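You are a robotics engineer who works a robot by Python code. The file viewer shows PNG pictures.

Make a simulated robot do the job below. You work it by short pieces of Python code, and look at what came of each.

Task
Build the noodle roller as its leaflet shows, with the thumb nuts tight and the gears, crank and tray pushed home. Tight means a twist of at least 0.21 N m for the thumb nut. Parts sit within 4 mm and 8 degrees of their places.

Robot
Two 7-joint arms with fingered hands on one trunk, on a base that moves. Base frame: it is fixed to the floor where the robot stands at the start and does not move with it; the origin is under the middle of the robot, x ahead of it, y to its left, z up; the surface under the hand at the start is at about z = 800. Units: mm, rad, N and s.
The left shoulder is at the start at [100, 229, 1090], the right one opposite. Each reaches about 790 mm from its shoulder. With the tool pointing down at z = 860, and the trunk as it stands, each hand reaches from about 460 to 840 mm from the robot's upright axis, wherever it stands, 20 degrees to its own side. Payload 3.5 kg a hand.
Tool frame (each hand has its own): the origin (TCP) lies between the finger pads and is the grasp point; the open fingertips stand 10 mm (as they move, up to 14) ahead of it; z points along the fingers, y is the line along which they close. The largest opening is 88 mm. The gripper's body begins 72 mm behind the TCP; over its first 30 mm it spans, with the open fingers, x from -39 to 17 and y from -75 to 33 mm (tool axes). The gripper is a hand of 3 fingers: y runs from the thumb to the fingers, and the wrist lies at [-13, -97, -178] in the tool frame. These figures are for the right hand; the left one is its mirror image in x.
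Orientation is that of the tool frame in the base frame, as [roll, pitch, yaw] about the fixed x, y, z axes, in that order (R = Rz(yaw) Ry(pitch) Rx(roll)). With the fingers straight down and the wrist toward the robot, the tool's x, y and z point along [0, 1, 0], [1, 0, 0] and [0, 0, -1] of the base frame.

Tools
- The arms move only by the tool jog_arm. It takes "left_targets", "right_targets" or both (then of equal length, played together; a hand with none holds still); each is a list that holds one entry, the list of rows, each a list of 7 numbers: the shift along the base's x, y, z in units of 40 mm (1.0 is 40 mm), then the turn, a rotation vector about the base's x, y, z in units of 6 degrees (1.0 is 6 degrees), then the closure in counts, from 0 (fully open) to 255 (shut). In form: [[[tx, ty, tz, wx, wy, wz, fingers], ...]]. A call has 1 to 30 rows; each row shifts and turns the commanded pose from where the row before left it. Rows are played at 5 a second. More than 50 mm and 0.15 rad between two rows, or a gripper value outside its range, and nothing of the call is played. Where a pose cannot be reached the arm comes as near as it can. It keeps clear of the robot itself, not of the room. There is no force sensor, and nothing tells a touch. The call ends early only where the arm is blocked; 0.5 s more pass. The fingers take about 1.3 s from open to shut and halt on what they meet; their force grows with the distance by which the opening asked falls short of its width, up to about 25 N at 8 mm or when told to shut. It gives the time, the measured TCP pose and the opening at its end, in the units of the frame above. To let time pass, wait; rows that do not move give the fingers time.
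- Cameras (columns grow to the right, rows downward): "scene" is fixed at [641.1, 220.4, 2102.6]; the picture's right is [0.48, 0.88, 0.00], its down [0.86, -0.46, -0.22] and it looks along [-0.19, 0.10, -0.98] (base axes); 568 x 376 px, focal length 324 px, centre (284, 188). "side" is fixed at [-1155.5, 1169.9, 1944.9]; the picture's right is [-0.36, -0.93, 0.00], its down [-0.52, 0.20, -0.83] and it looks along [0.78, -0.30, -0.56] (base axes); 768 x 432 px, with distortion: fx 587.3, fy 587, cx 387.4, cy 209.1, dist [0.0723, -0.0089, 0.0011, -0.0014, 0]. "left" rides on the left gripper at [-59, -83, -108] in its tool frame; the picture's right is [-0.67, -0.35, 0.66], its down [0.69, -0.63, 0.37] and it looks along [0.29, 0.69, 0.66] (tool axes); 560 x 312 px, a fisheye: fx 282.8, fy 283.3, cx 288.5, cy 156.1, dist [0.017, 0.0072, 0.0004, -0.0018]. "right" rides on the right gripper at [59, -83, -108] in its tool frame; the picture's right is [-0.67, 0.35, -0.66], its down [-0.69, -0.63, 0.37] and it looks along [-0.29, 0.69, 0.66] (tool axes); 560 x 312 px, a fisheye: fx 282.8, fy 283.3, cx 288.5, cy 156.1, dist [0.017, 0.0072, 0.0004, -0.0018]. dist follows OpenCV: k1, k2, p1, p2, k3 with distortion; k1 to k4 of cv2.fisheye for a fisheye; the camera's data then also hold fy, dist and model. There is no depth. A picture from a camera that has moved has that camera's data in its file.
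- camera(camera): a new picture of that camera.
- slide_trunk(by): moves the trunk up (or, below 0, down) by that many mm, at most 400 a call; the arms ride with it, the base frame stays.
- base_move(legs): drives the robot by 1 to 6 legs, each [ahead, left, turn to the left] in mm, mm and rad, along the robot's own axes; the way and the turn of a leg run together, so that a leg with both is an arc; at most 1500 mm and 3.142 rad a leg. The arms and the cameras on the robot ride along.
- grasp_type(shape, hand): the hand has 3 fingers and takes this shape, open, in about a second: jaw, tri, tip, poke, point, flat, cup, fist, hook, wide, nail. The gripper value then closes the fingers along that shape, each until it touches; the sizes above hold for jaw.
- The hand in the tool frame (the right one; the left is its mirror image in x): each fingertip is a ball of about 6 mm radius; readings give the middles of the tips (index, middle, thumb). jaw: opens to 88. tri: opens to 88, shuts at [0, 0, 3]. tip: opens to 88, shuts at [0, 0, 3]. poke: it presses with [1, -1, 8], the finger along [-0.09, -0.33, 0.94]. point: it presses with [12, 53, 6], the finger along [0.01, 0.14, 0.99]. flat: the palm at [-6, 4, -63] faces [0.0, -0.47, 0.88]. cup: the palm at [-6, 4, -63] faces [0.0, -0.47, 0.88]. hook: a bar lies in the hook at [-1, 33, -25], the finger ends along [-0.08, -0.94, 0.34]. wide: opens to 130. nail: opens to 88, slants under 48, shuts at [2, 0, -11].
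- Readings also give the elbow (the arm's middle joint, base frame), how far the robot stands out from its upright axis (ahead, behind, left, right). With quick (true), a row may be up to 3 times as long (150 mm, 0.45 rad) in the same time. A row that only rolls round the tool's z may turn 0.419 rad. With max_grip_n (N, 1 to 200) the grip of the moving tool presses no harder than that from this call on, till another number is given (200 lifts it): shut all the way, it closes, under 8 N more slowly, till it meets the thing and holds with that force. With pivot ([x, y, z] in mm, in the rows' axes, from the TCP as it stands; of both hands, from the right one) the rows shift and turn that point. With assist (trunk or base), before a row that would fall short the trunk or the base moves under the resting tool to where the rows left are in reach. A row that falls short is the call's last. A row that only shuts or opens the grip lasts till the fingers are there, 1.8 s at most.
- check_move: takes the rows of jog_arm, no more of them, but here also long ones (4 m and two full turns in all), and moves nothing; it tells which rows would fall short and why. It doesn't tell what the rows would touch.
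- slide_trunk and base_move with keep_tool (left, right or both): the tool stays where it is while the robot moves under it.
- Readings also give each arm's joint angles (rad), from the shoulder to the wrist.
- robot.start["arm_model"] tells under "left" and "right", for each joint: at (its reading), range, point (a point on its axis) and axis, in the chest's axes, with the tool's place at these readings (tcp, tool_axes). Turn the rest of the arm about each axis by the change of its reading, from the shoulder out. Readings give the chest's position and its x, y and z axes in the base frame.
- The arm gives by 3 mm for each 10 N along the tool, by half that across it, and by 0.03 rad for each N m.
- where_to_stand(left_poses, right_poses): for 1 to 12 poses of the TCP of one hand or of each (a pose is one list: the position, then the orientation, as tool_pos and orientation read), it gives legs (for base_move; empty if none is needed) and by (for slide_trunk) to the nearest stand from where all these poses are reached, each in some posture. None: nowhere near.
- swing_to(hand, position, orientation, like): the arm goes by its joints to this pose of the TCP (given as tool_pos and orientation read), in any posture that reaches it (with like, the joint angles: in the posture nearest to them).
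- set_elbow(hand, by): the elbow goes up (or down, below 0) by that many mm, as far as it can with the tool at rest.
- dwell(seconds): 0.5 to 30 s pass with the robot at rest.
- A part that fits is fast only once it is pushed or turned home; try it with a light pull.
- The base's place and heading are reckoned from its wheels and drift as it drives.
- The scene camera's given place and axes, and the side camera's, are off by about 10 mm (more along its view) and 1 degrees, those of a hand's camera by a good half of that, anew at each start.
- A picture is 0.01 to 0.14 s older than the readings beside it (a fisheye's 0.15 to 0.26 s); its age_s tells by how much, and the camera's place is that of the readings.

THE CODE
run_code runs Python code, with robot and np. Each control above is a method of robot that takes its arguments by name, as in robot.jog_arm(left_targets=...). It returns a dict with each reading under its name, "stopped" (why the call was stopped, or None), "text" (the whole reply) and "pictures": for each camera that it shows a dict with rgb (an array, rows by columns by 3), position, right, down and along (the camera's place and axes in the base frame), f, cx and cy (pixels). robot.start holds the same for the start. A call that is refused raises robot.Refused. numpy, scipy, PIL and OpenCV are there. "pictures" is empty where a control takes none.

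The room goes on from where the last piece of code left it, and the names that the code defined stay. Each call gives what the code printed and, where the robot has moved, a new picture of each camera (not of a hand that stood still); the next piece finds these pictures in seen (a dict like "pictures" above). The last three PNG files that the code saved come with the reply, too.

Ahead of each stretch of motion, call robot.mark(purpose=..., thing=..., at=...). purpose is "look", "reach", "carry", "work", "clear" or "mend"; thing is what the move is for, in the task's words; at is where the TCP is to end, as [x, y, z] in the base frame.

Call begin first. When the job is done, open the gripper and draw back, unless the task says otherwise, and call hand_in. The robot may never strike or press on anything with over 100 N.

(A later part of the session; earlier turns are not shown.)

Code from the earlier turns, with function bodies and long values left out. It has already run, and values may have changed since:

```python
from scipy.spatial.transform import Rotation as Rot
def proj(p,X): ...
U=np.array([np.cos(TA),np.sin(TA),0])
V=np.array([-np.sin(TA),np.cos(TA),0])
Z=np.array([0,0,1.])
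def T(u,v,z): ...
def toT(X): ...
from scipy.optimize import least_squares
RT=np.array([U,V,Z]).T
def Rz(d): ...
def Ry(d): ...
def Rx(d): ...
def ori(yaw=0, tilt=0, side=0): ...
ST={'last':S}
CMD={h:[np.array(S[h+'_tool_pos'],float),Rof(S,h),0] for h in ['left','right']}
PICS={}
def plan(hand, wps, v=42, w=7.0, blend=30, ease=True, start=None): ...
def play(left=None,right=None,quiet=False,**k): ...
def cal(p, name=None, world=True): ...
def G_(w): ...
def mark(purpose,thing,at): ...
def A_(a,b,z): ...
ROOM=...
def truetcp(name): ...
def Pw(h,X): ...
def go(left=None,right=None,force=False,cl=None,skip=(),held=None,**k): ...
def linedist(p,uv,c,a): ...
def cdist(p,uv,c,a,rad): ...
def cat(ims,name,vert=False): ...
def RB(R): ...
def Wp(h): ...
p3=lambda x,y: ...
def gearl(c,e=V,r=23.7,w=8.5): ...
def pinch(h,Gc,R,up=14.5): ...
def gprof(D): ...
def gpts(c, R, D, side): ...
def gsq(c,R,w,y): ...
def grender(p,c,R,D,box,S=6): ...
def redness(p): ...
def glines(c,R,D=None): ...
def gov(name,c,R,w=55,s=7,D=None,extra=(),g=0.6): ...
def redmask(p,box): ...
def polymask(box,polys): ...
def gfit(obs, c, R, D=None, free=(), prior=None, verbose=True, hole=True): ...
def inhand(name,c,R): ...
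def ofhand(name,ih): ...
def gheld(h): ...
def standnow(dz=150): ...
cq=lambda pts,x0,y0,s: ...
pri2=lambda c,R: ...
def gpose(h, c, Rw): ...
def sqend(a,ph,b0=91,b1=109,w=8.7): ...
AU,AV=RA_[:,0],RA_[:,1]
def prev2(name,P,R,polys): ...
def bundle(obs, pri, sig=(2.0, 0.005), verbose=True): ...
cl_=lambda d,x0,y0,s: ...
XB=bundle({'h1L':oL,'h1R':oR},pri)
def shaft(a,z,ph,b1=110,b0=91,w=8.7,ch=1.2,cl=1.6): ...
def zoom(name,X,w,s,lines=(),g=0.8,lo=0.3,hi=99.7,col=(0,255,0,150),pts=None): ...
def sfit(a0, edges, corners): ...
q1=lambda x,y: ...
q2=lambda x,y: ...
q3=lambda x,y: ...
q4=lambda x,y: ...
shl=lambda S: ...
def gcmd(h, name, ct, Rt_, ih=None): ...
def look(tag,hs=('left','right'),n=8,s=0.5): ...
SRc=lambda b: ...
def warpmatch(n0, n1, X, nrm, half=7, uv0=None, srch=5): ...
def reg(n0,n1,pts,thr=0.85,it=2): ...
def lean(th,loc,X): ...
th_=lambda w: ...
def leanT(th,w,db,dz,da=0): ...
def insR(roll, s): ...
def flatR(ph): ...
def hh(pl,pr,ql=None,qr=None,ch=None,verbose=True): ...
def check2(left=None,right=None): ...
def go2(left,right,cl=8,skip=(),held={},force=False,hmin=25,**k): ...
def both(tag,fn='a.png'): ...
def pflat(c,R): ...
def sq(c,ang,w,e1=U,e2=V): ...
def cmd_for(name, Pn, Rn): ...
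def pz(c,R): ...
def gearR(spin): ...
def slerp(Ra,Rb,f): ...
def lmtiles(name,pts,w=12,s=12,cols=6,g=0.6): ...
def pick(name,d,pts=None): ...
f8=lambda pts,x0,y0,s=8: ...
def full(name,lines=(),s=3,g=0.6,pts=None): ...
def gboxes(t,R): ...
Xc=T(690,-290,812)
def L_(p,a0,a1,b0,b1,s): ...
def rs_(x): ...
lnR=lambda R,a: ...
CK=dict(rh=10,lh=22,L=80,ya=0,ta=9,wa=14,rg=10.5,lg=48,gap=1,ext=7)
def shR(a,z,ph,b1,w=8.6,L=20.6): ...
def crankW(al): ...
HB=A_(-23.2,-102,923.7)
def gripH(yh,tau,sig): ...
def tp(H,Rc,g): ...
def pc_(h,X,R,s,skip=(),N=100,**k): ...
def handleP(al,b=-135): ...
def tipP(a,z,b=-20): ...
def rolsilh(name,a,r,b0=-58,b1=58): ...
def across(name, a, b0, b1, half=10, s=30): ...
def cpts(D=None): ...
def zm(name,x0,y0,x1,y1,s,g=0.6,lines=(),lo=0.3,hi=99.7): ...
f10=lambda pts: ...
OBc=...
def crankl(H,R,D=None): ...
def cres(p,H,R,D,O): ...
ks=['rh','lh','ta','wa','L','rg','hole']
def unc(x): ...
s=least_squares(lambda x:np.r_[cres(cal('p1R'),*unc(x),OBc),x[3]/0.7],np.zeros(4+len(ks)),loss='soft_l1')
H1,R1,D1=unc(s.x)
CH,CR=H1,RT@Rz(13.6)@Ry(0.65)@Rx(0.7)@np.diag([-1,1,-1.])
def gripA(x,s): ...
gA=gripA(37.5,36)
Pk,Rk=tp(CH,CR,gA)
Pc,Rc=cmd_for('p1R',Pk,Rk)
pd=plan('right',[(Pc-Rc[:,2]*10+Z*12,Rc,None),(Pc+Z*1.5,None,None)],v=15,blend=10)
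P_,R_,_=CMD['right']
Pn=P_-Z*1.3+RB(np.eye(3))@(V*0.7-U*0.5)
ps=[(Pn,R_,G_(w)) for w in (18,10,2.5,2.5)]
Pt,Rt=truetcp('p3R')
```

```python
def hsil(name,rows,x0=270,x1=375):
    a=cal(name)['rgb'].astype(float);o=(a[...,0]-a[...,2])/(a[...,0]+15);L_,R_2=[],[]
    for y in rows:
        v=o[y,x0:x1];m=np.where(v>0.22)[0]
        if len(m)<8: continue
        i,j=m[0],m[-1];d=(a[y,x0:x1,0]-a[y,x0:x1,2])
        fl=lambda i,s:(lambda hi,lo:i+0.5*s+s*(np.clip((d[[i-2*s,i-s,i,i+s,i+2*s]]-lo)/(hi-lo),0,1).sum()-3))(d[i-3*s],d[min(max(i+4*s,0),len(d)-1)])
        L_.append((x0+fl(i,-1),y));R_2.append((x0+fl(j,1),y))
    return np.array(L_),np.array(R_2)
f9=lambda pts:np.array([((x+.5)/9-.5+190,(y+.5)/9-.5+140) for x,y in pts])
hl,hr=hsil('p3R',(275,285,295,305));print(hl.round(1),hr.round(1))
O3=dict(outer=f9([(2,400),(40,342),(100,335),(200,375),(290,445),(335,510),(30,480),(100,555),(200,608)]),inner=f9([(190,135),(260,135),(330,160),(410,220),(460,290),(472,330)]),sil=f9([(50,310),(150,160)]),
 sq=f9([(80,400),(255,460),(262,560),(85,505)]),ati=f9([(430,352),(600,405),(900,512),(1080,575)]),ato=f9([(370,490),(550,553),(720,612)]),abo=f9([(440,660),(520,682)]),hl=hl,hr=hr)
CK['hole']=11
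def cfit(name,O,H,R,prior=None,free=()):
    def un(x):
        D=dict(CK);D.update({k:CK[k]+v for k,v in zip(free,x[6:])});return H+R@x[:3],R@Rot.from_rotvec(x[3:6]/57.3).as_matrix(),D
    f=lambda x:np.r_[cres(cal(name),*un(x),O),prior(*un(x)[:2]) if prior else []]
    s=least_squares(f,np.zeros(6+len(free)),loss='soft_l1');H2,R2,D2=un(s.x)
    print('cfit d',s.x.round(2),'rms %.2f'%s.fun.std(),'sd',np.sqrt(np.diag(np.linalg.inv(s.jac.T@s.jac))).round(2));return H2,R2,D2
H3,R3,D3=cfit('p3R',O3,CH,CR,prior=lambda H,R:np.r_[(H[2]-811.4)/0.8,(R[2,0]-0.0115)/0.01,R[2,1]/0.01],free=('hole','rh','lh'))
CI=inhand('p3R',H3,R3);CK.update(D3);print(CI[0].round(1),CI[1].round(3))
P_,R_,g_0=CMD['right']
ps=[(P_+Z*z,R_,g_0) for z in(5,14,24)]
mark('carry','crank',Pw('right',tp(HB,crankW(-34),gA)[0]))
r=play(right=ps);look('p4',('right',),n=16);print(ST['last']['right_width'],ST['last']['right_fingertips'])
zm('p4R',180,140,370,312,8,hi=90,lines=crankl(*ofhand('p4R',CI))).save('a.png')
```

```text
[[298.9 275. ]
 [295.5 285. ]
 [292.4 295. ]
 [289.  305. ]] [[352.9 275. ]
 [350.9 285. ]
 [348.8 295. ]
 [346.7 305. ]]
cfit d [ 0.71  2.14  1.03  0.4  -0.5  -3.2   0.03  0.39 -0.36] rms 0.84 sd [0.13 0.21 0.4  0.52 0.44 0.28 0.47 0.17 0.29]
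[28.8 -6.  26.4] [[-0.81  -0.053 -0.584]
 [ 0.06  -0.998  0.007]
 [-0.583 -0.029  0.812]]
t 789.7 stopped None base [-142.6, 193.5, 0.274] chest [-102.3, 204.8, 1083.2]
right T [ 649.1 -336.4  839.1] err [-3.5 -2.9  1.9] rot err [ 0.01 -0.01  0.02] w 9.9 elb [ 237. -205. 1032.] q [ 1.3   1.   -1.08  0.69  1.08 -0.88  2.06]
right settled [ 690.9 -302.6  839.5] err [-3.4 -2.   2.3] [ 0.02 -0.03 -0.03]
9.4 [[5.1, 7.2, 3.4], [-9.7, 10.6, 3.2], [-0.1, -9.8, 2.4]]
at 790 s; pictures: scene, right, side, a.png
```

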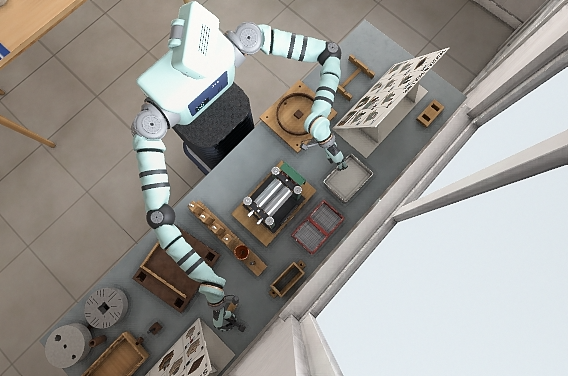

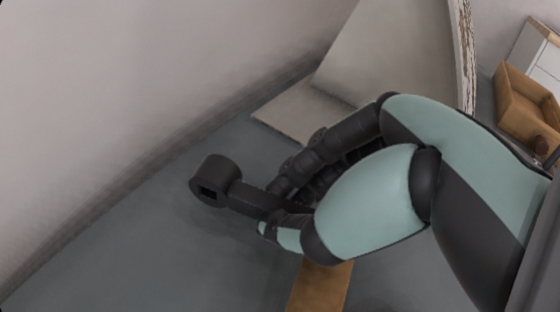

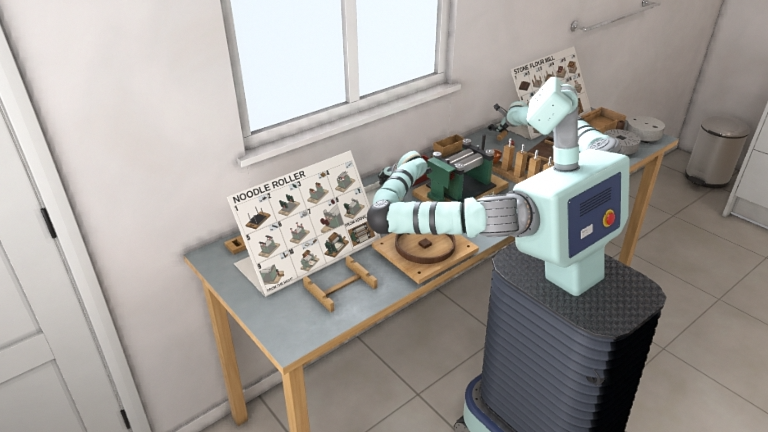

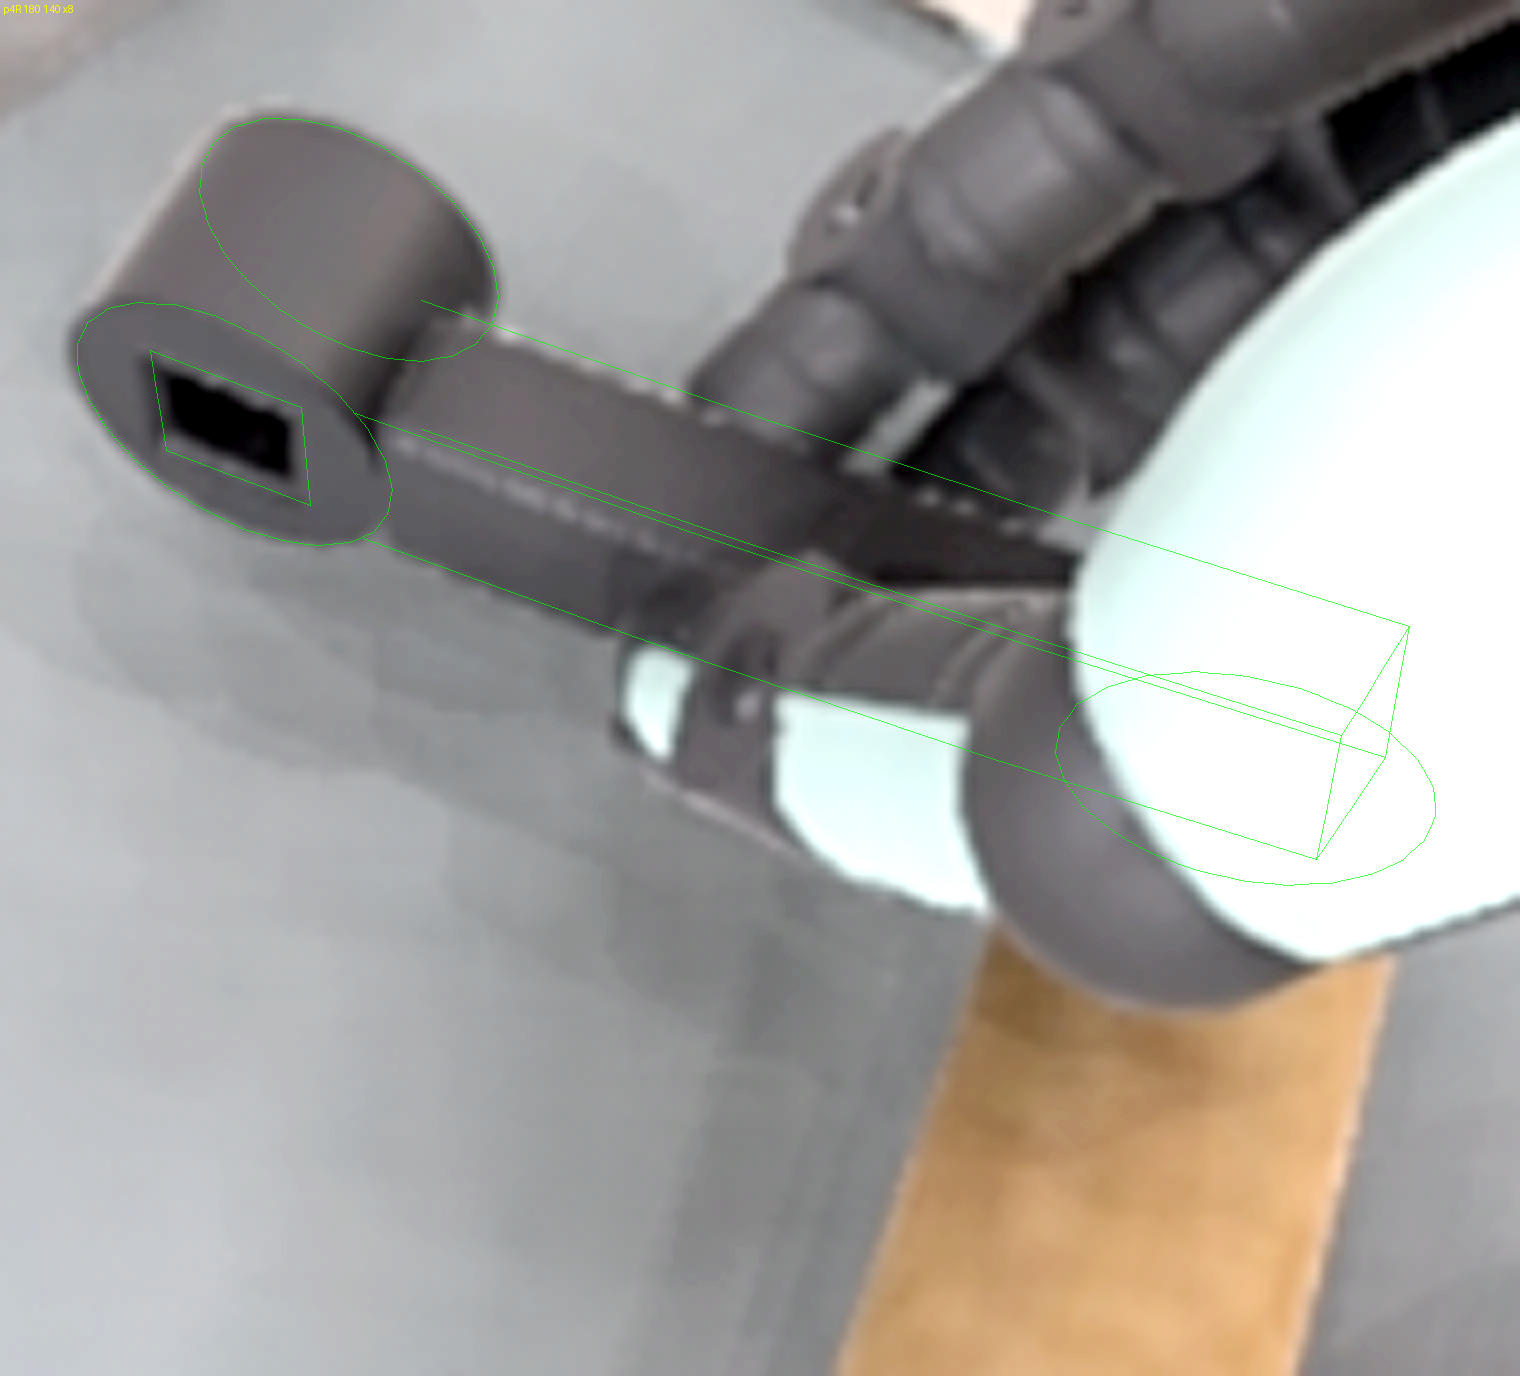

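```python
f8b=lambda pts:np.array([((x+.5)/8-.5+180,(y+.5)/8-.5+140) for x,y in pts])
hl,hr=hsil('p4R',(275,285,295,305))
O4=dict(outer=f8b([(68,350),(95,312),(160,303),(260,340),(335,400),(375,455),(90,425),(160,495),(260,540)]),inner=f8b([(230,120),(300,117),(370,145),(440,205),(485,265),(497,300)]),sil=f8b([(110,290),(205,148)]),
 sq=f8b([(140,355),(300,412),(305,495),(150,450)]),ati=f8b([(470,318),(640,385),(930,498),(1010,528)]),ato=f8b([(410,448),(540,502),(660,545)]),abo=f8b([(420,570),(590,632)]),hl=hl,hr=hr)
H4,R4,_=cfit('p4R',O4,*ofhand('p4R',CI));CI4=inhand('p4R',H4,R4)
for t in ST['last']['right_fingertips']: print((CI4[1].T@(np.array(t)-CI4[0])).round(1))
print([(CI[1].T@(np.array(t)-CI[0])).round(1) for t in PICS['p3R']['r']['right_fingertips']])
zm('p4R',180,140,370,312,8,hi=90,lines=crankl(H4,R4)).save('a.png')
```

```text
cfit d [-0.55  0.14  0.2   0.24 -2.26  0.35] rms 0.93 sd [0.12 0.21 0.34 0.74 0.48 0.29]
[ 33.6 -11.6  -6.2]
[ 46.2 -14.3   1.8]
[37.6  5.6 -4.3]
[array([ 32.5, -13.7,  -5.7]), array([ 44.6, -14.4,   3.7]), array([37.1,  4.4, -3.9])]
at 790 s; pictures: a.png
```

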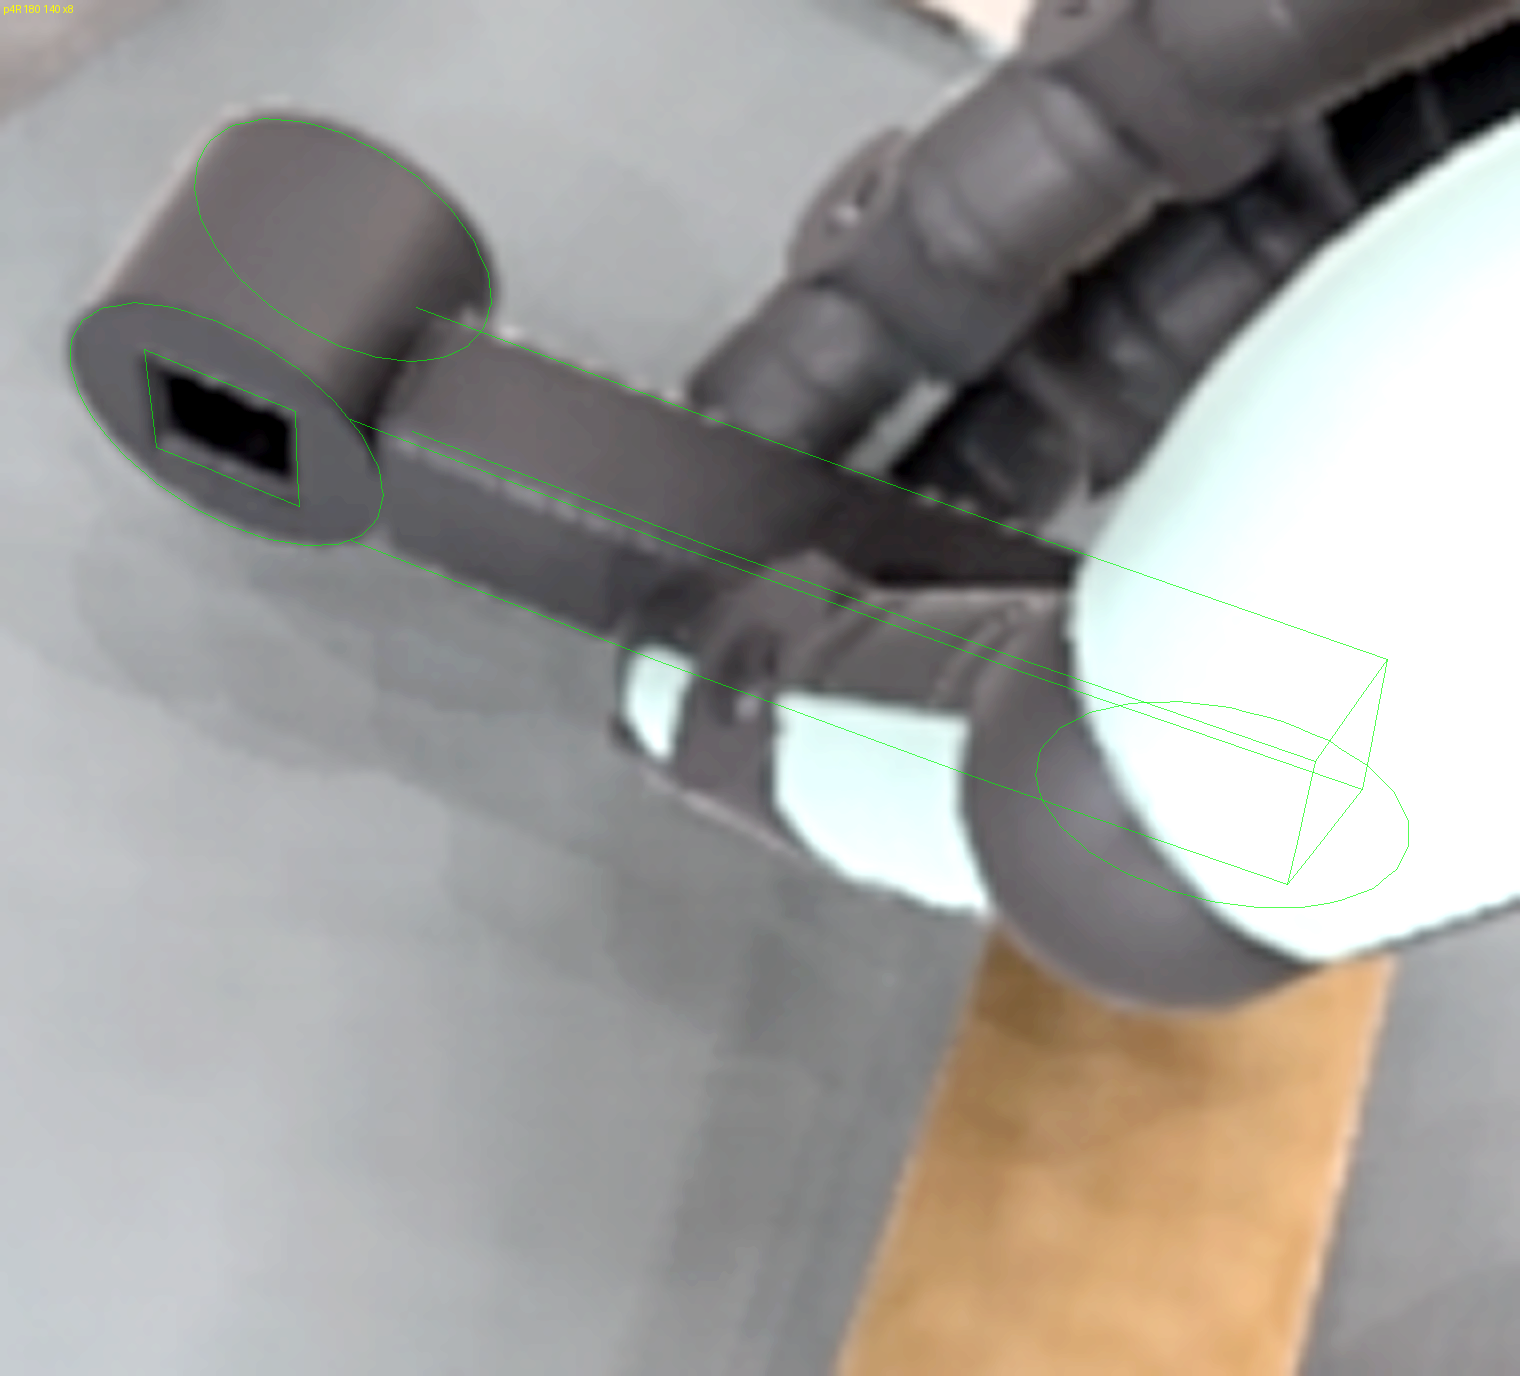

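```python
look('p5',('right',),n=16,s=2.0);print(ST['last']['right_width'],ST['last']['right_fingertips'])
zm('p5R',180,140,370,312,8,hi=90,lines=crankl(*ofhand('p5R',CI4))).save('a.png')
```

```text
right settled [ 690.9 -302.5  839.5] err [-3.3 -1.9  2.3] [ 0.02 -0.03 -0.02]
9.4 [[5.1, 7.2, 3.4], [-9.7, 10.6, 3.2], [-0.1, -9.8, 2.4]]
at 792 s; pictures: scene, side, a.png
```

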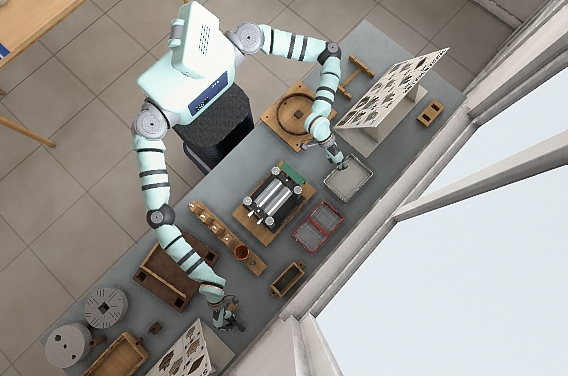

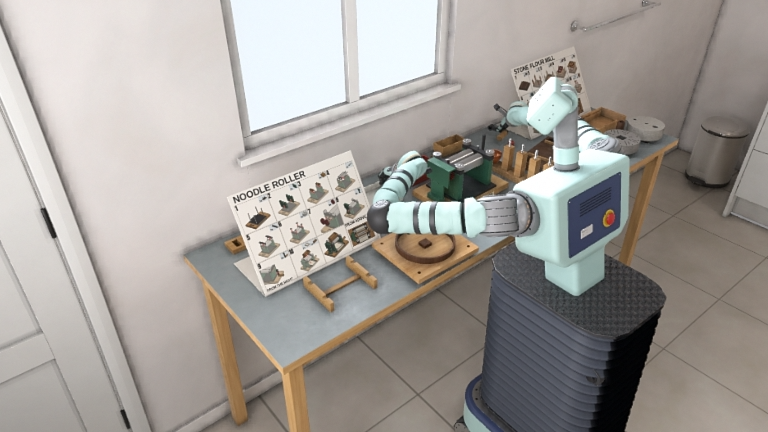

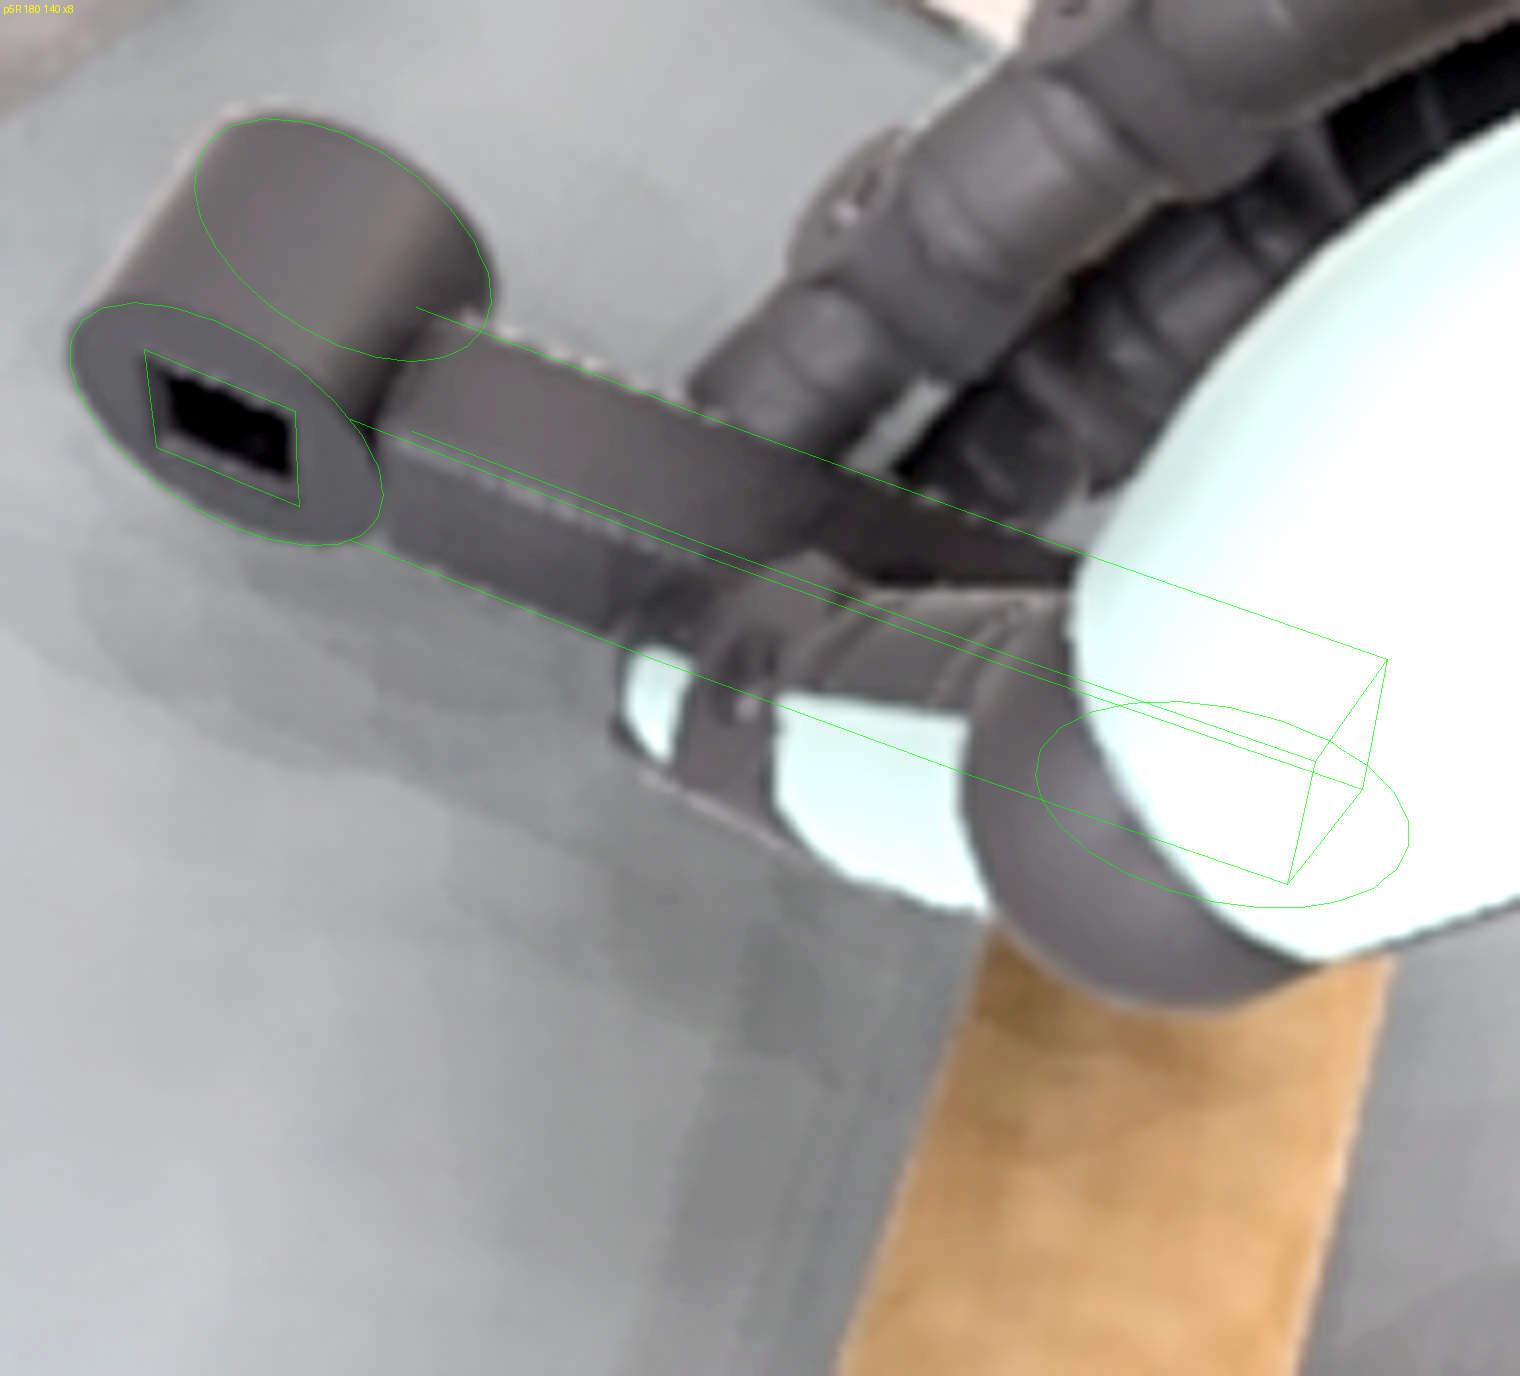

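```python
CI=CI4
def hubP(b,a=-23.2,z=923.8): return A_(a,b,z)
def ctool(H,Rc,ih=None):
    ih=ih or CI;Rt=Rc@ih[1].T;return H-Rt@ih[0],Rt
hp=cpts()@CI[1].T+CI[0]
Pp,Rp=ctool(hubP(-150),crankW(-34));P_,R_,g_0=CMD['right'];Rw0=Wp('right')[1];mid=ori(8,15,10)
wl=[(P_+Z*25-RB(np.eye(3))@U*8,None,None),(Pw('right',T(640,-240,950)),RB(slerp(Rw0,mid,0.5)),None),(Pw('right',T(565,-140,1020)),RB(mid),None),(Pw('right',Pp-AV*16+Z*28),RB(slerp(mid,Rp,0.9)),None),(Pw('right',Pp),RB(Rp),None)]
pr=plan('right',wl,v=32,w=6.5,blend=25)
r=go(right=pr,held=hp,skip=('crank',),cl=15)
ROOM.pop('crank')
look('p6',('right',),n=16);print(ST['last']['right_width'],ST['last']['right_fingertips'])
XR={'ArFR':A_(-54.2,-74.5,966.5),'ArBR':A_(54.2,-74.5,966.5),'pinR':A_(0.3,-74.5,962.5),'wBR':A_(94.7,-149.9,824.8),'wFR':A_(-95.2,-149.9,824.2),'pBR':A_(83.8,-94.5,831.2),'pFR':A_(-84.6,-94.4,831.6),'fbF':A_(-65,-84.6,832.3),'fbB':A_(65,-84.6,832.3),'ftF':A_(-65.3,-84.5,932),'ftB':A_(65.3,-84.5,932)}
full('p6R',crankl(*ofhand('p6R',CI))+shR(-23.2,923.8,34,-111.5)+shR(23.2,923.9,31,-111.5),pts={**XR,**{k:XB[k] for k in('ArFL','ArBL','pinL')}}).save('a.png')
```

```text
right ok rows 28 min margin 0.51 j5 row 25 err 0.0 camgap 96 max dq 0.16 elbow zmin 1037 end elb [ 185. -269. 1098.] q [ 1.2   1.45 -0.8   1.82  2.32 -1.14 -0.81]
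  clear: [('redcap', (29, 'held', 0)), ('table', (34, 'held', 0)), ('nutFR', (34, 'fing', 27)), ('leaf2', (37, 'knuck', 0))]
t 798.2 stopped None base [-142.6, 193.5, 0.274] chest [-104.2, 204.4, 1085.3]
right T [452.1 -45.2 963. ] err [-4.2 -1.7  1.6] rot err [-0.25  0.02  0.02] w 8.3 elb [ 135. -285. 1105.] q [ 1.2   1.47 -0.81  1.84  2.32 -1.13 -0.82]
right settled [485.3 -18.3 963.9] err [-2.9 -0.8  2.5] [ 0.08 -0.03 -0.01]
8.3 [[5.2, 8.8, 3.4], [-9.4, 8.8, 3.9], [0.2, -8.9, 1.9]]
at 799 s; pictures: scene, right, side, a.png
```

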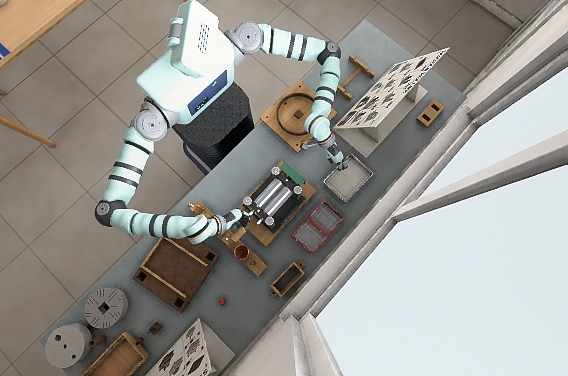

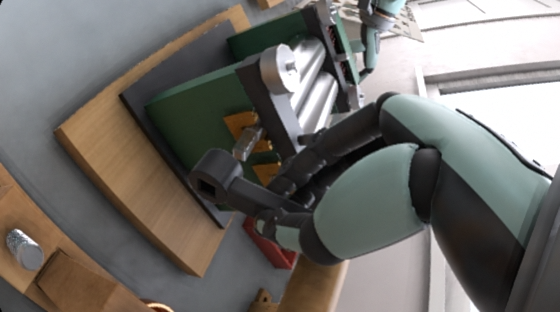

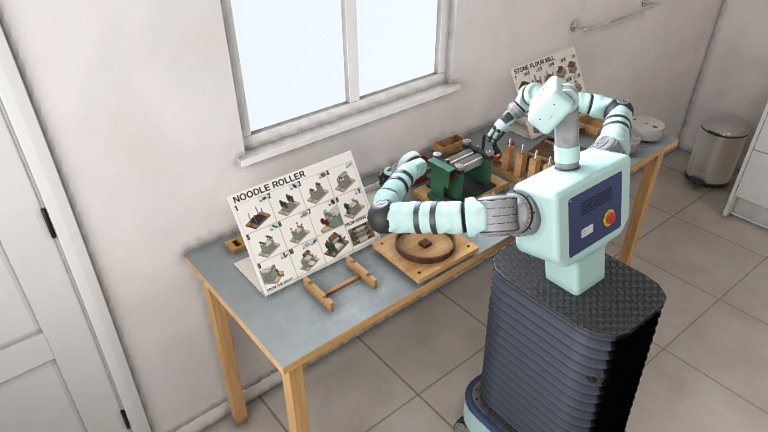

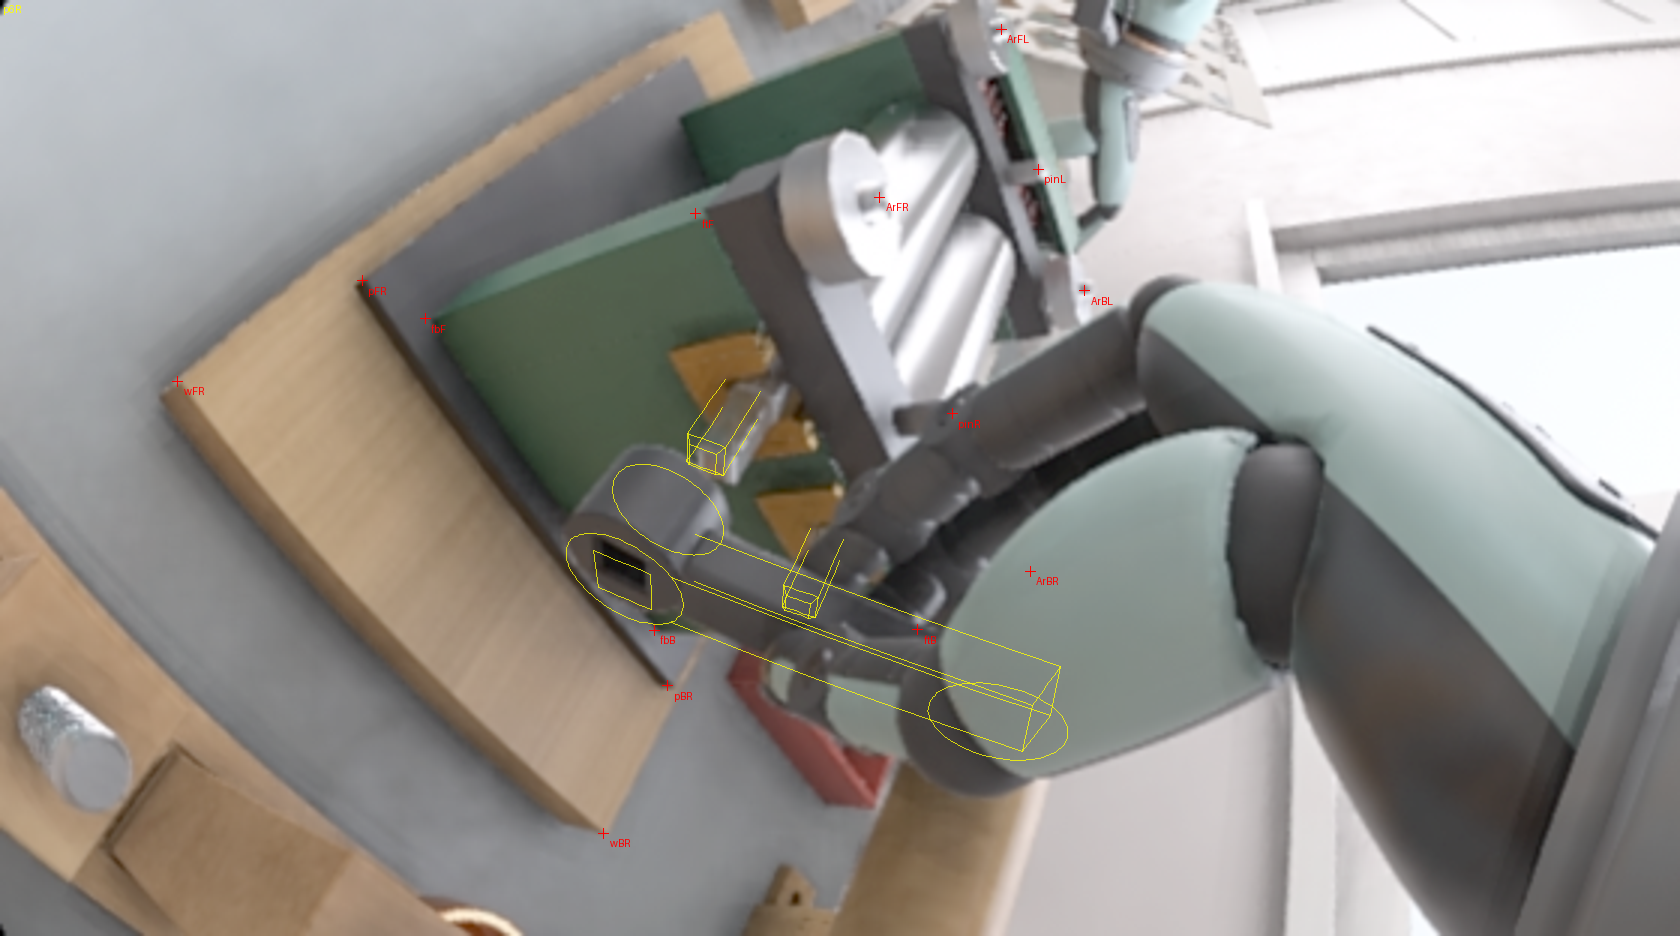

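```python
XA={**XR,**{k:XB[k] for k in('ArFL','ArBL','pinL','wFL','ApFL')}};XA['fbLi']=A_(-65,64.6,832.3)
lmtiles('p6R',XA,w=11,s=12).save('a.png')
zm('p6R',180,100,370,312,7,hi=97,g=0.6).save('b.png')
zm('p6R',215,105,285,175,20,hi=99,g=0.8).save('c.png')
```

```text
at 799 s; pictures: a.png, b.png, c.png
```

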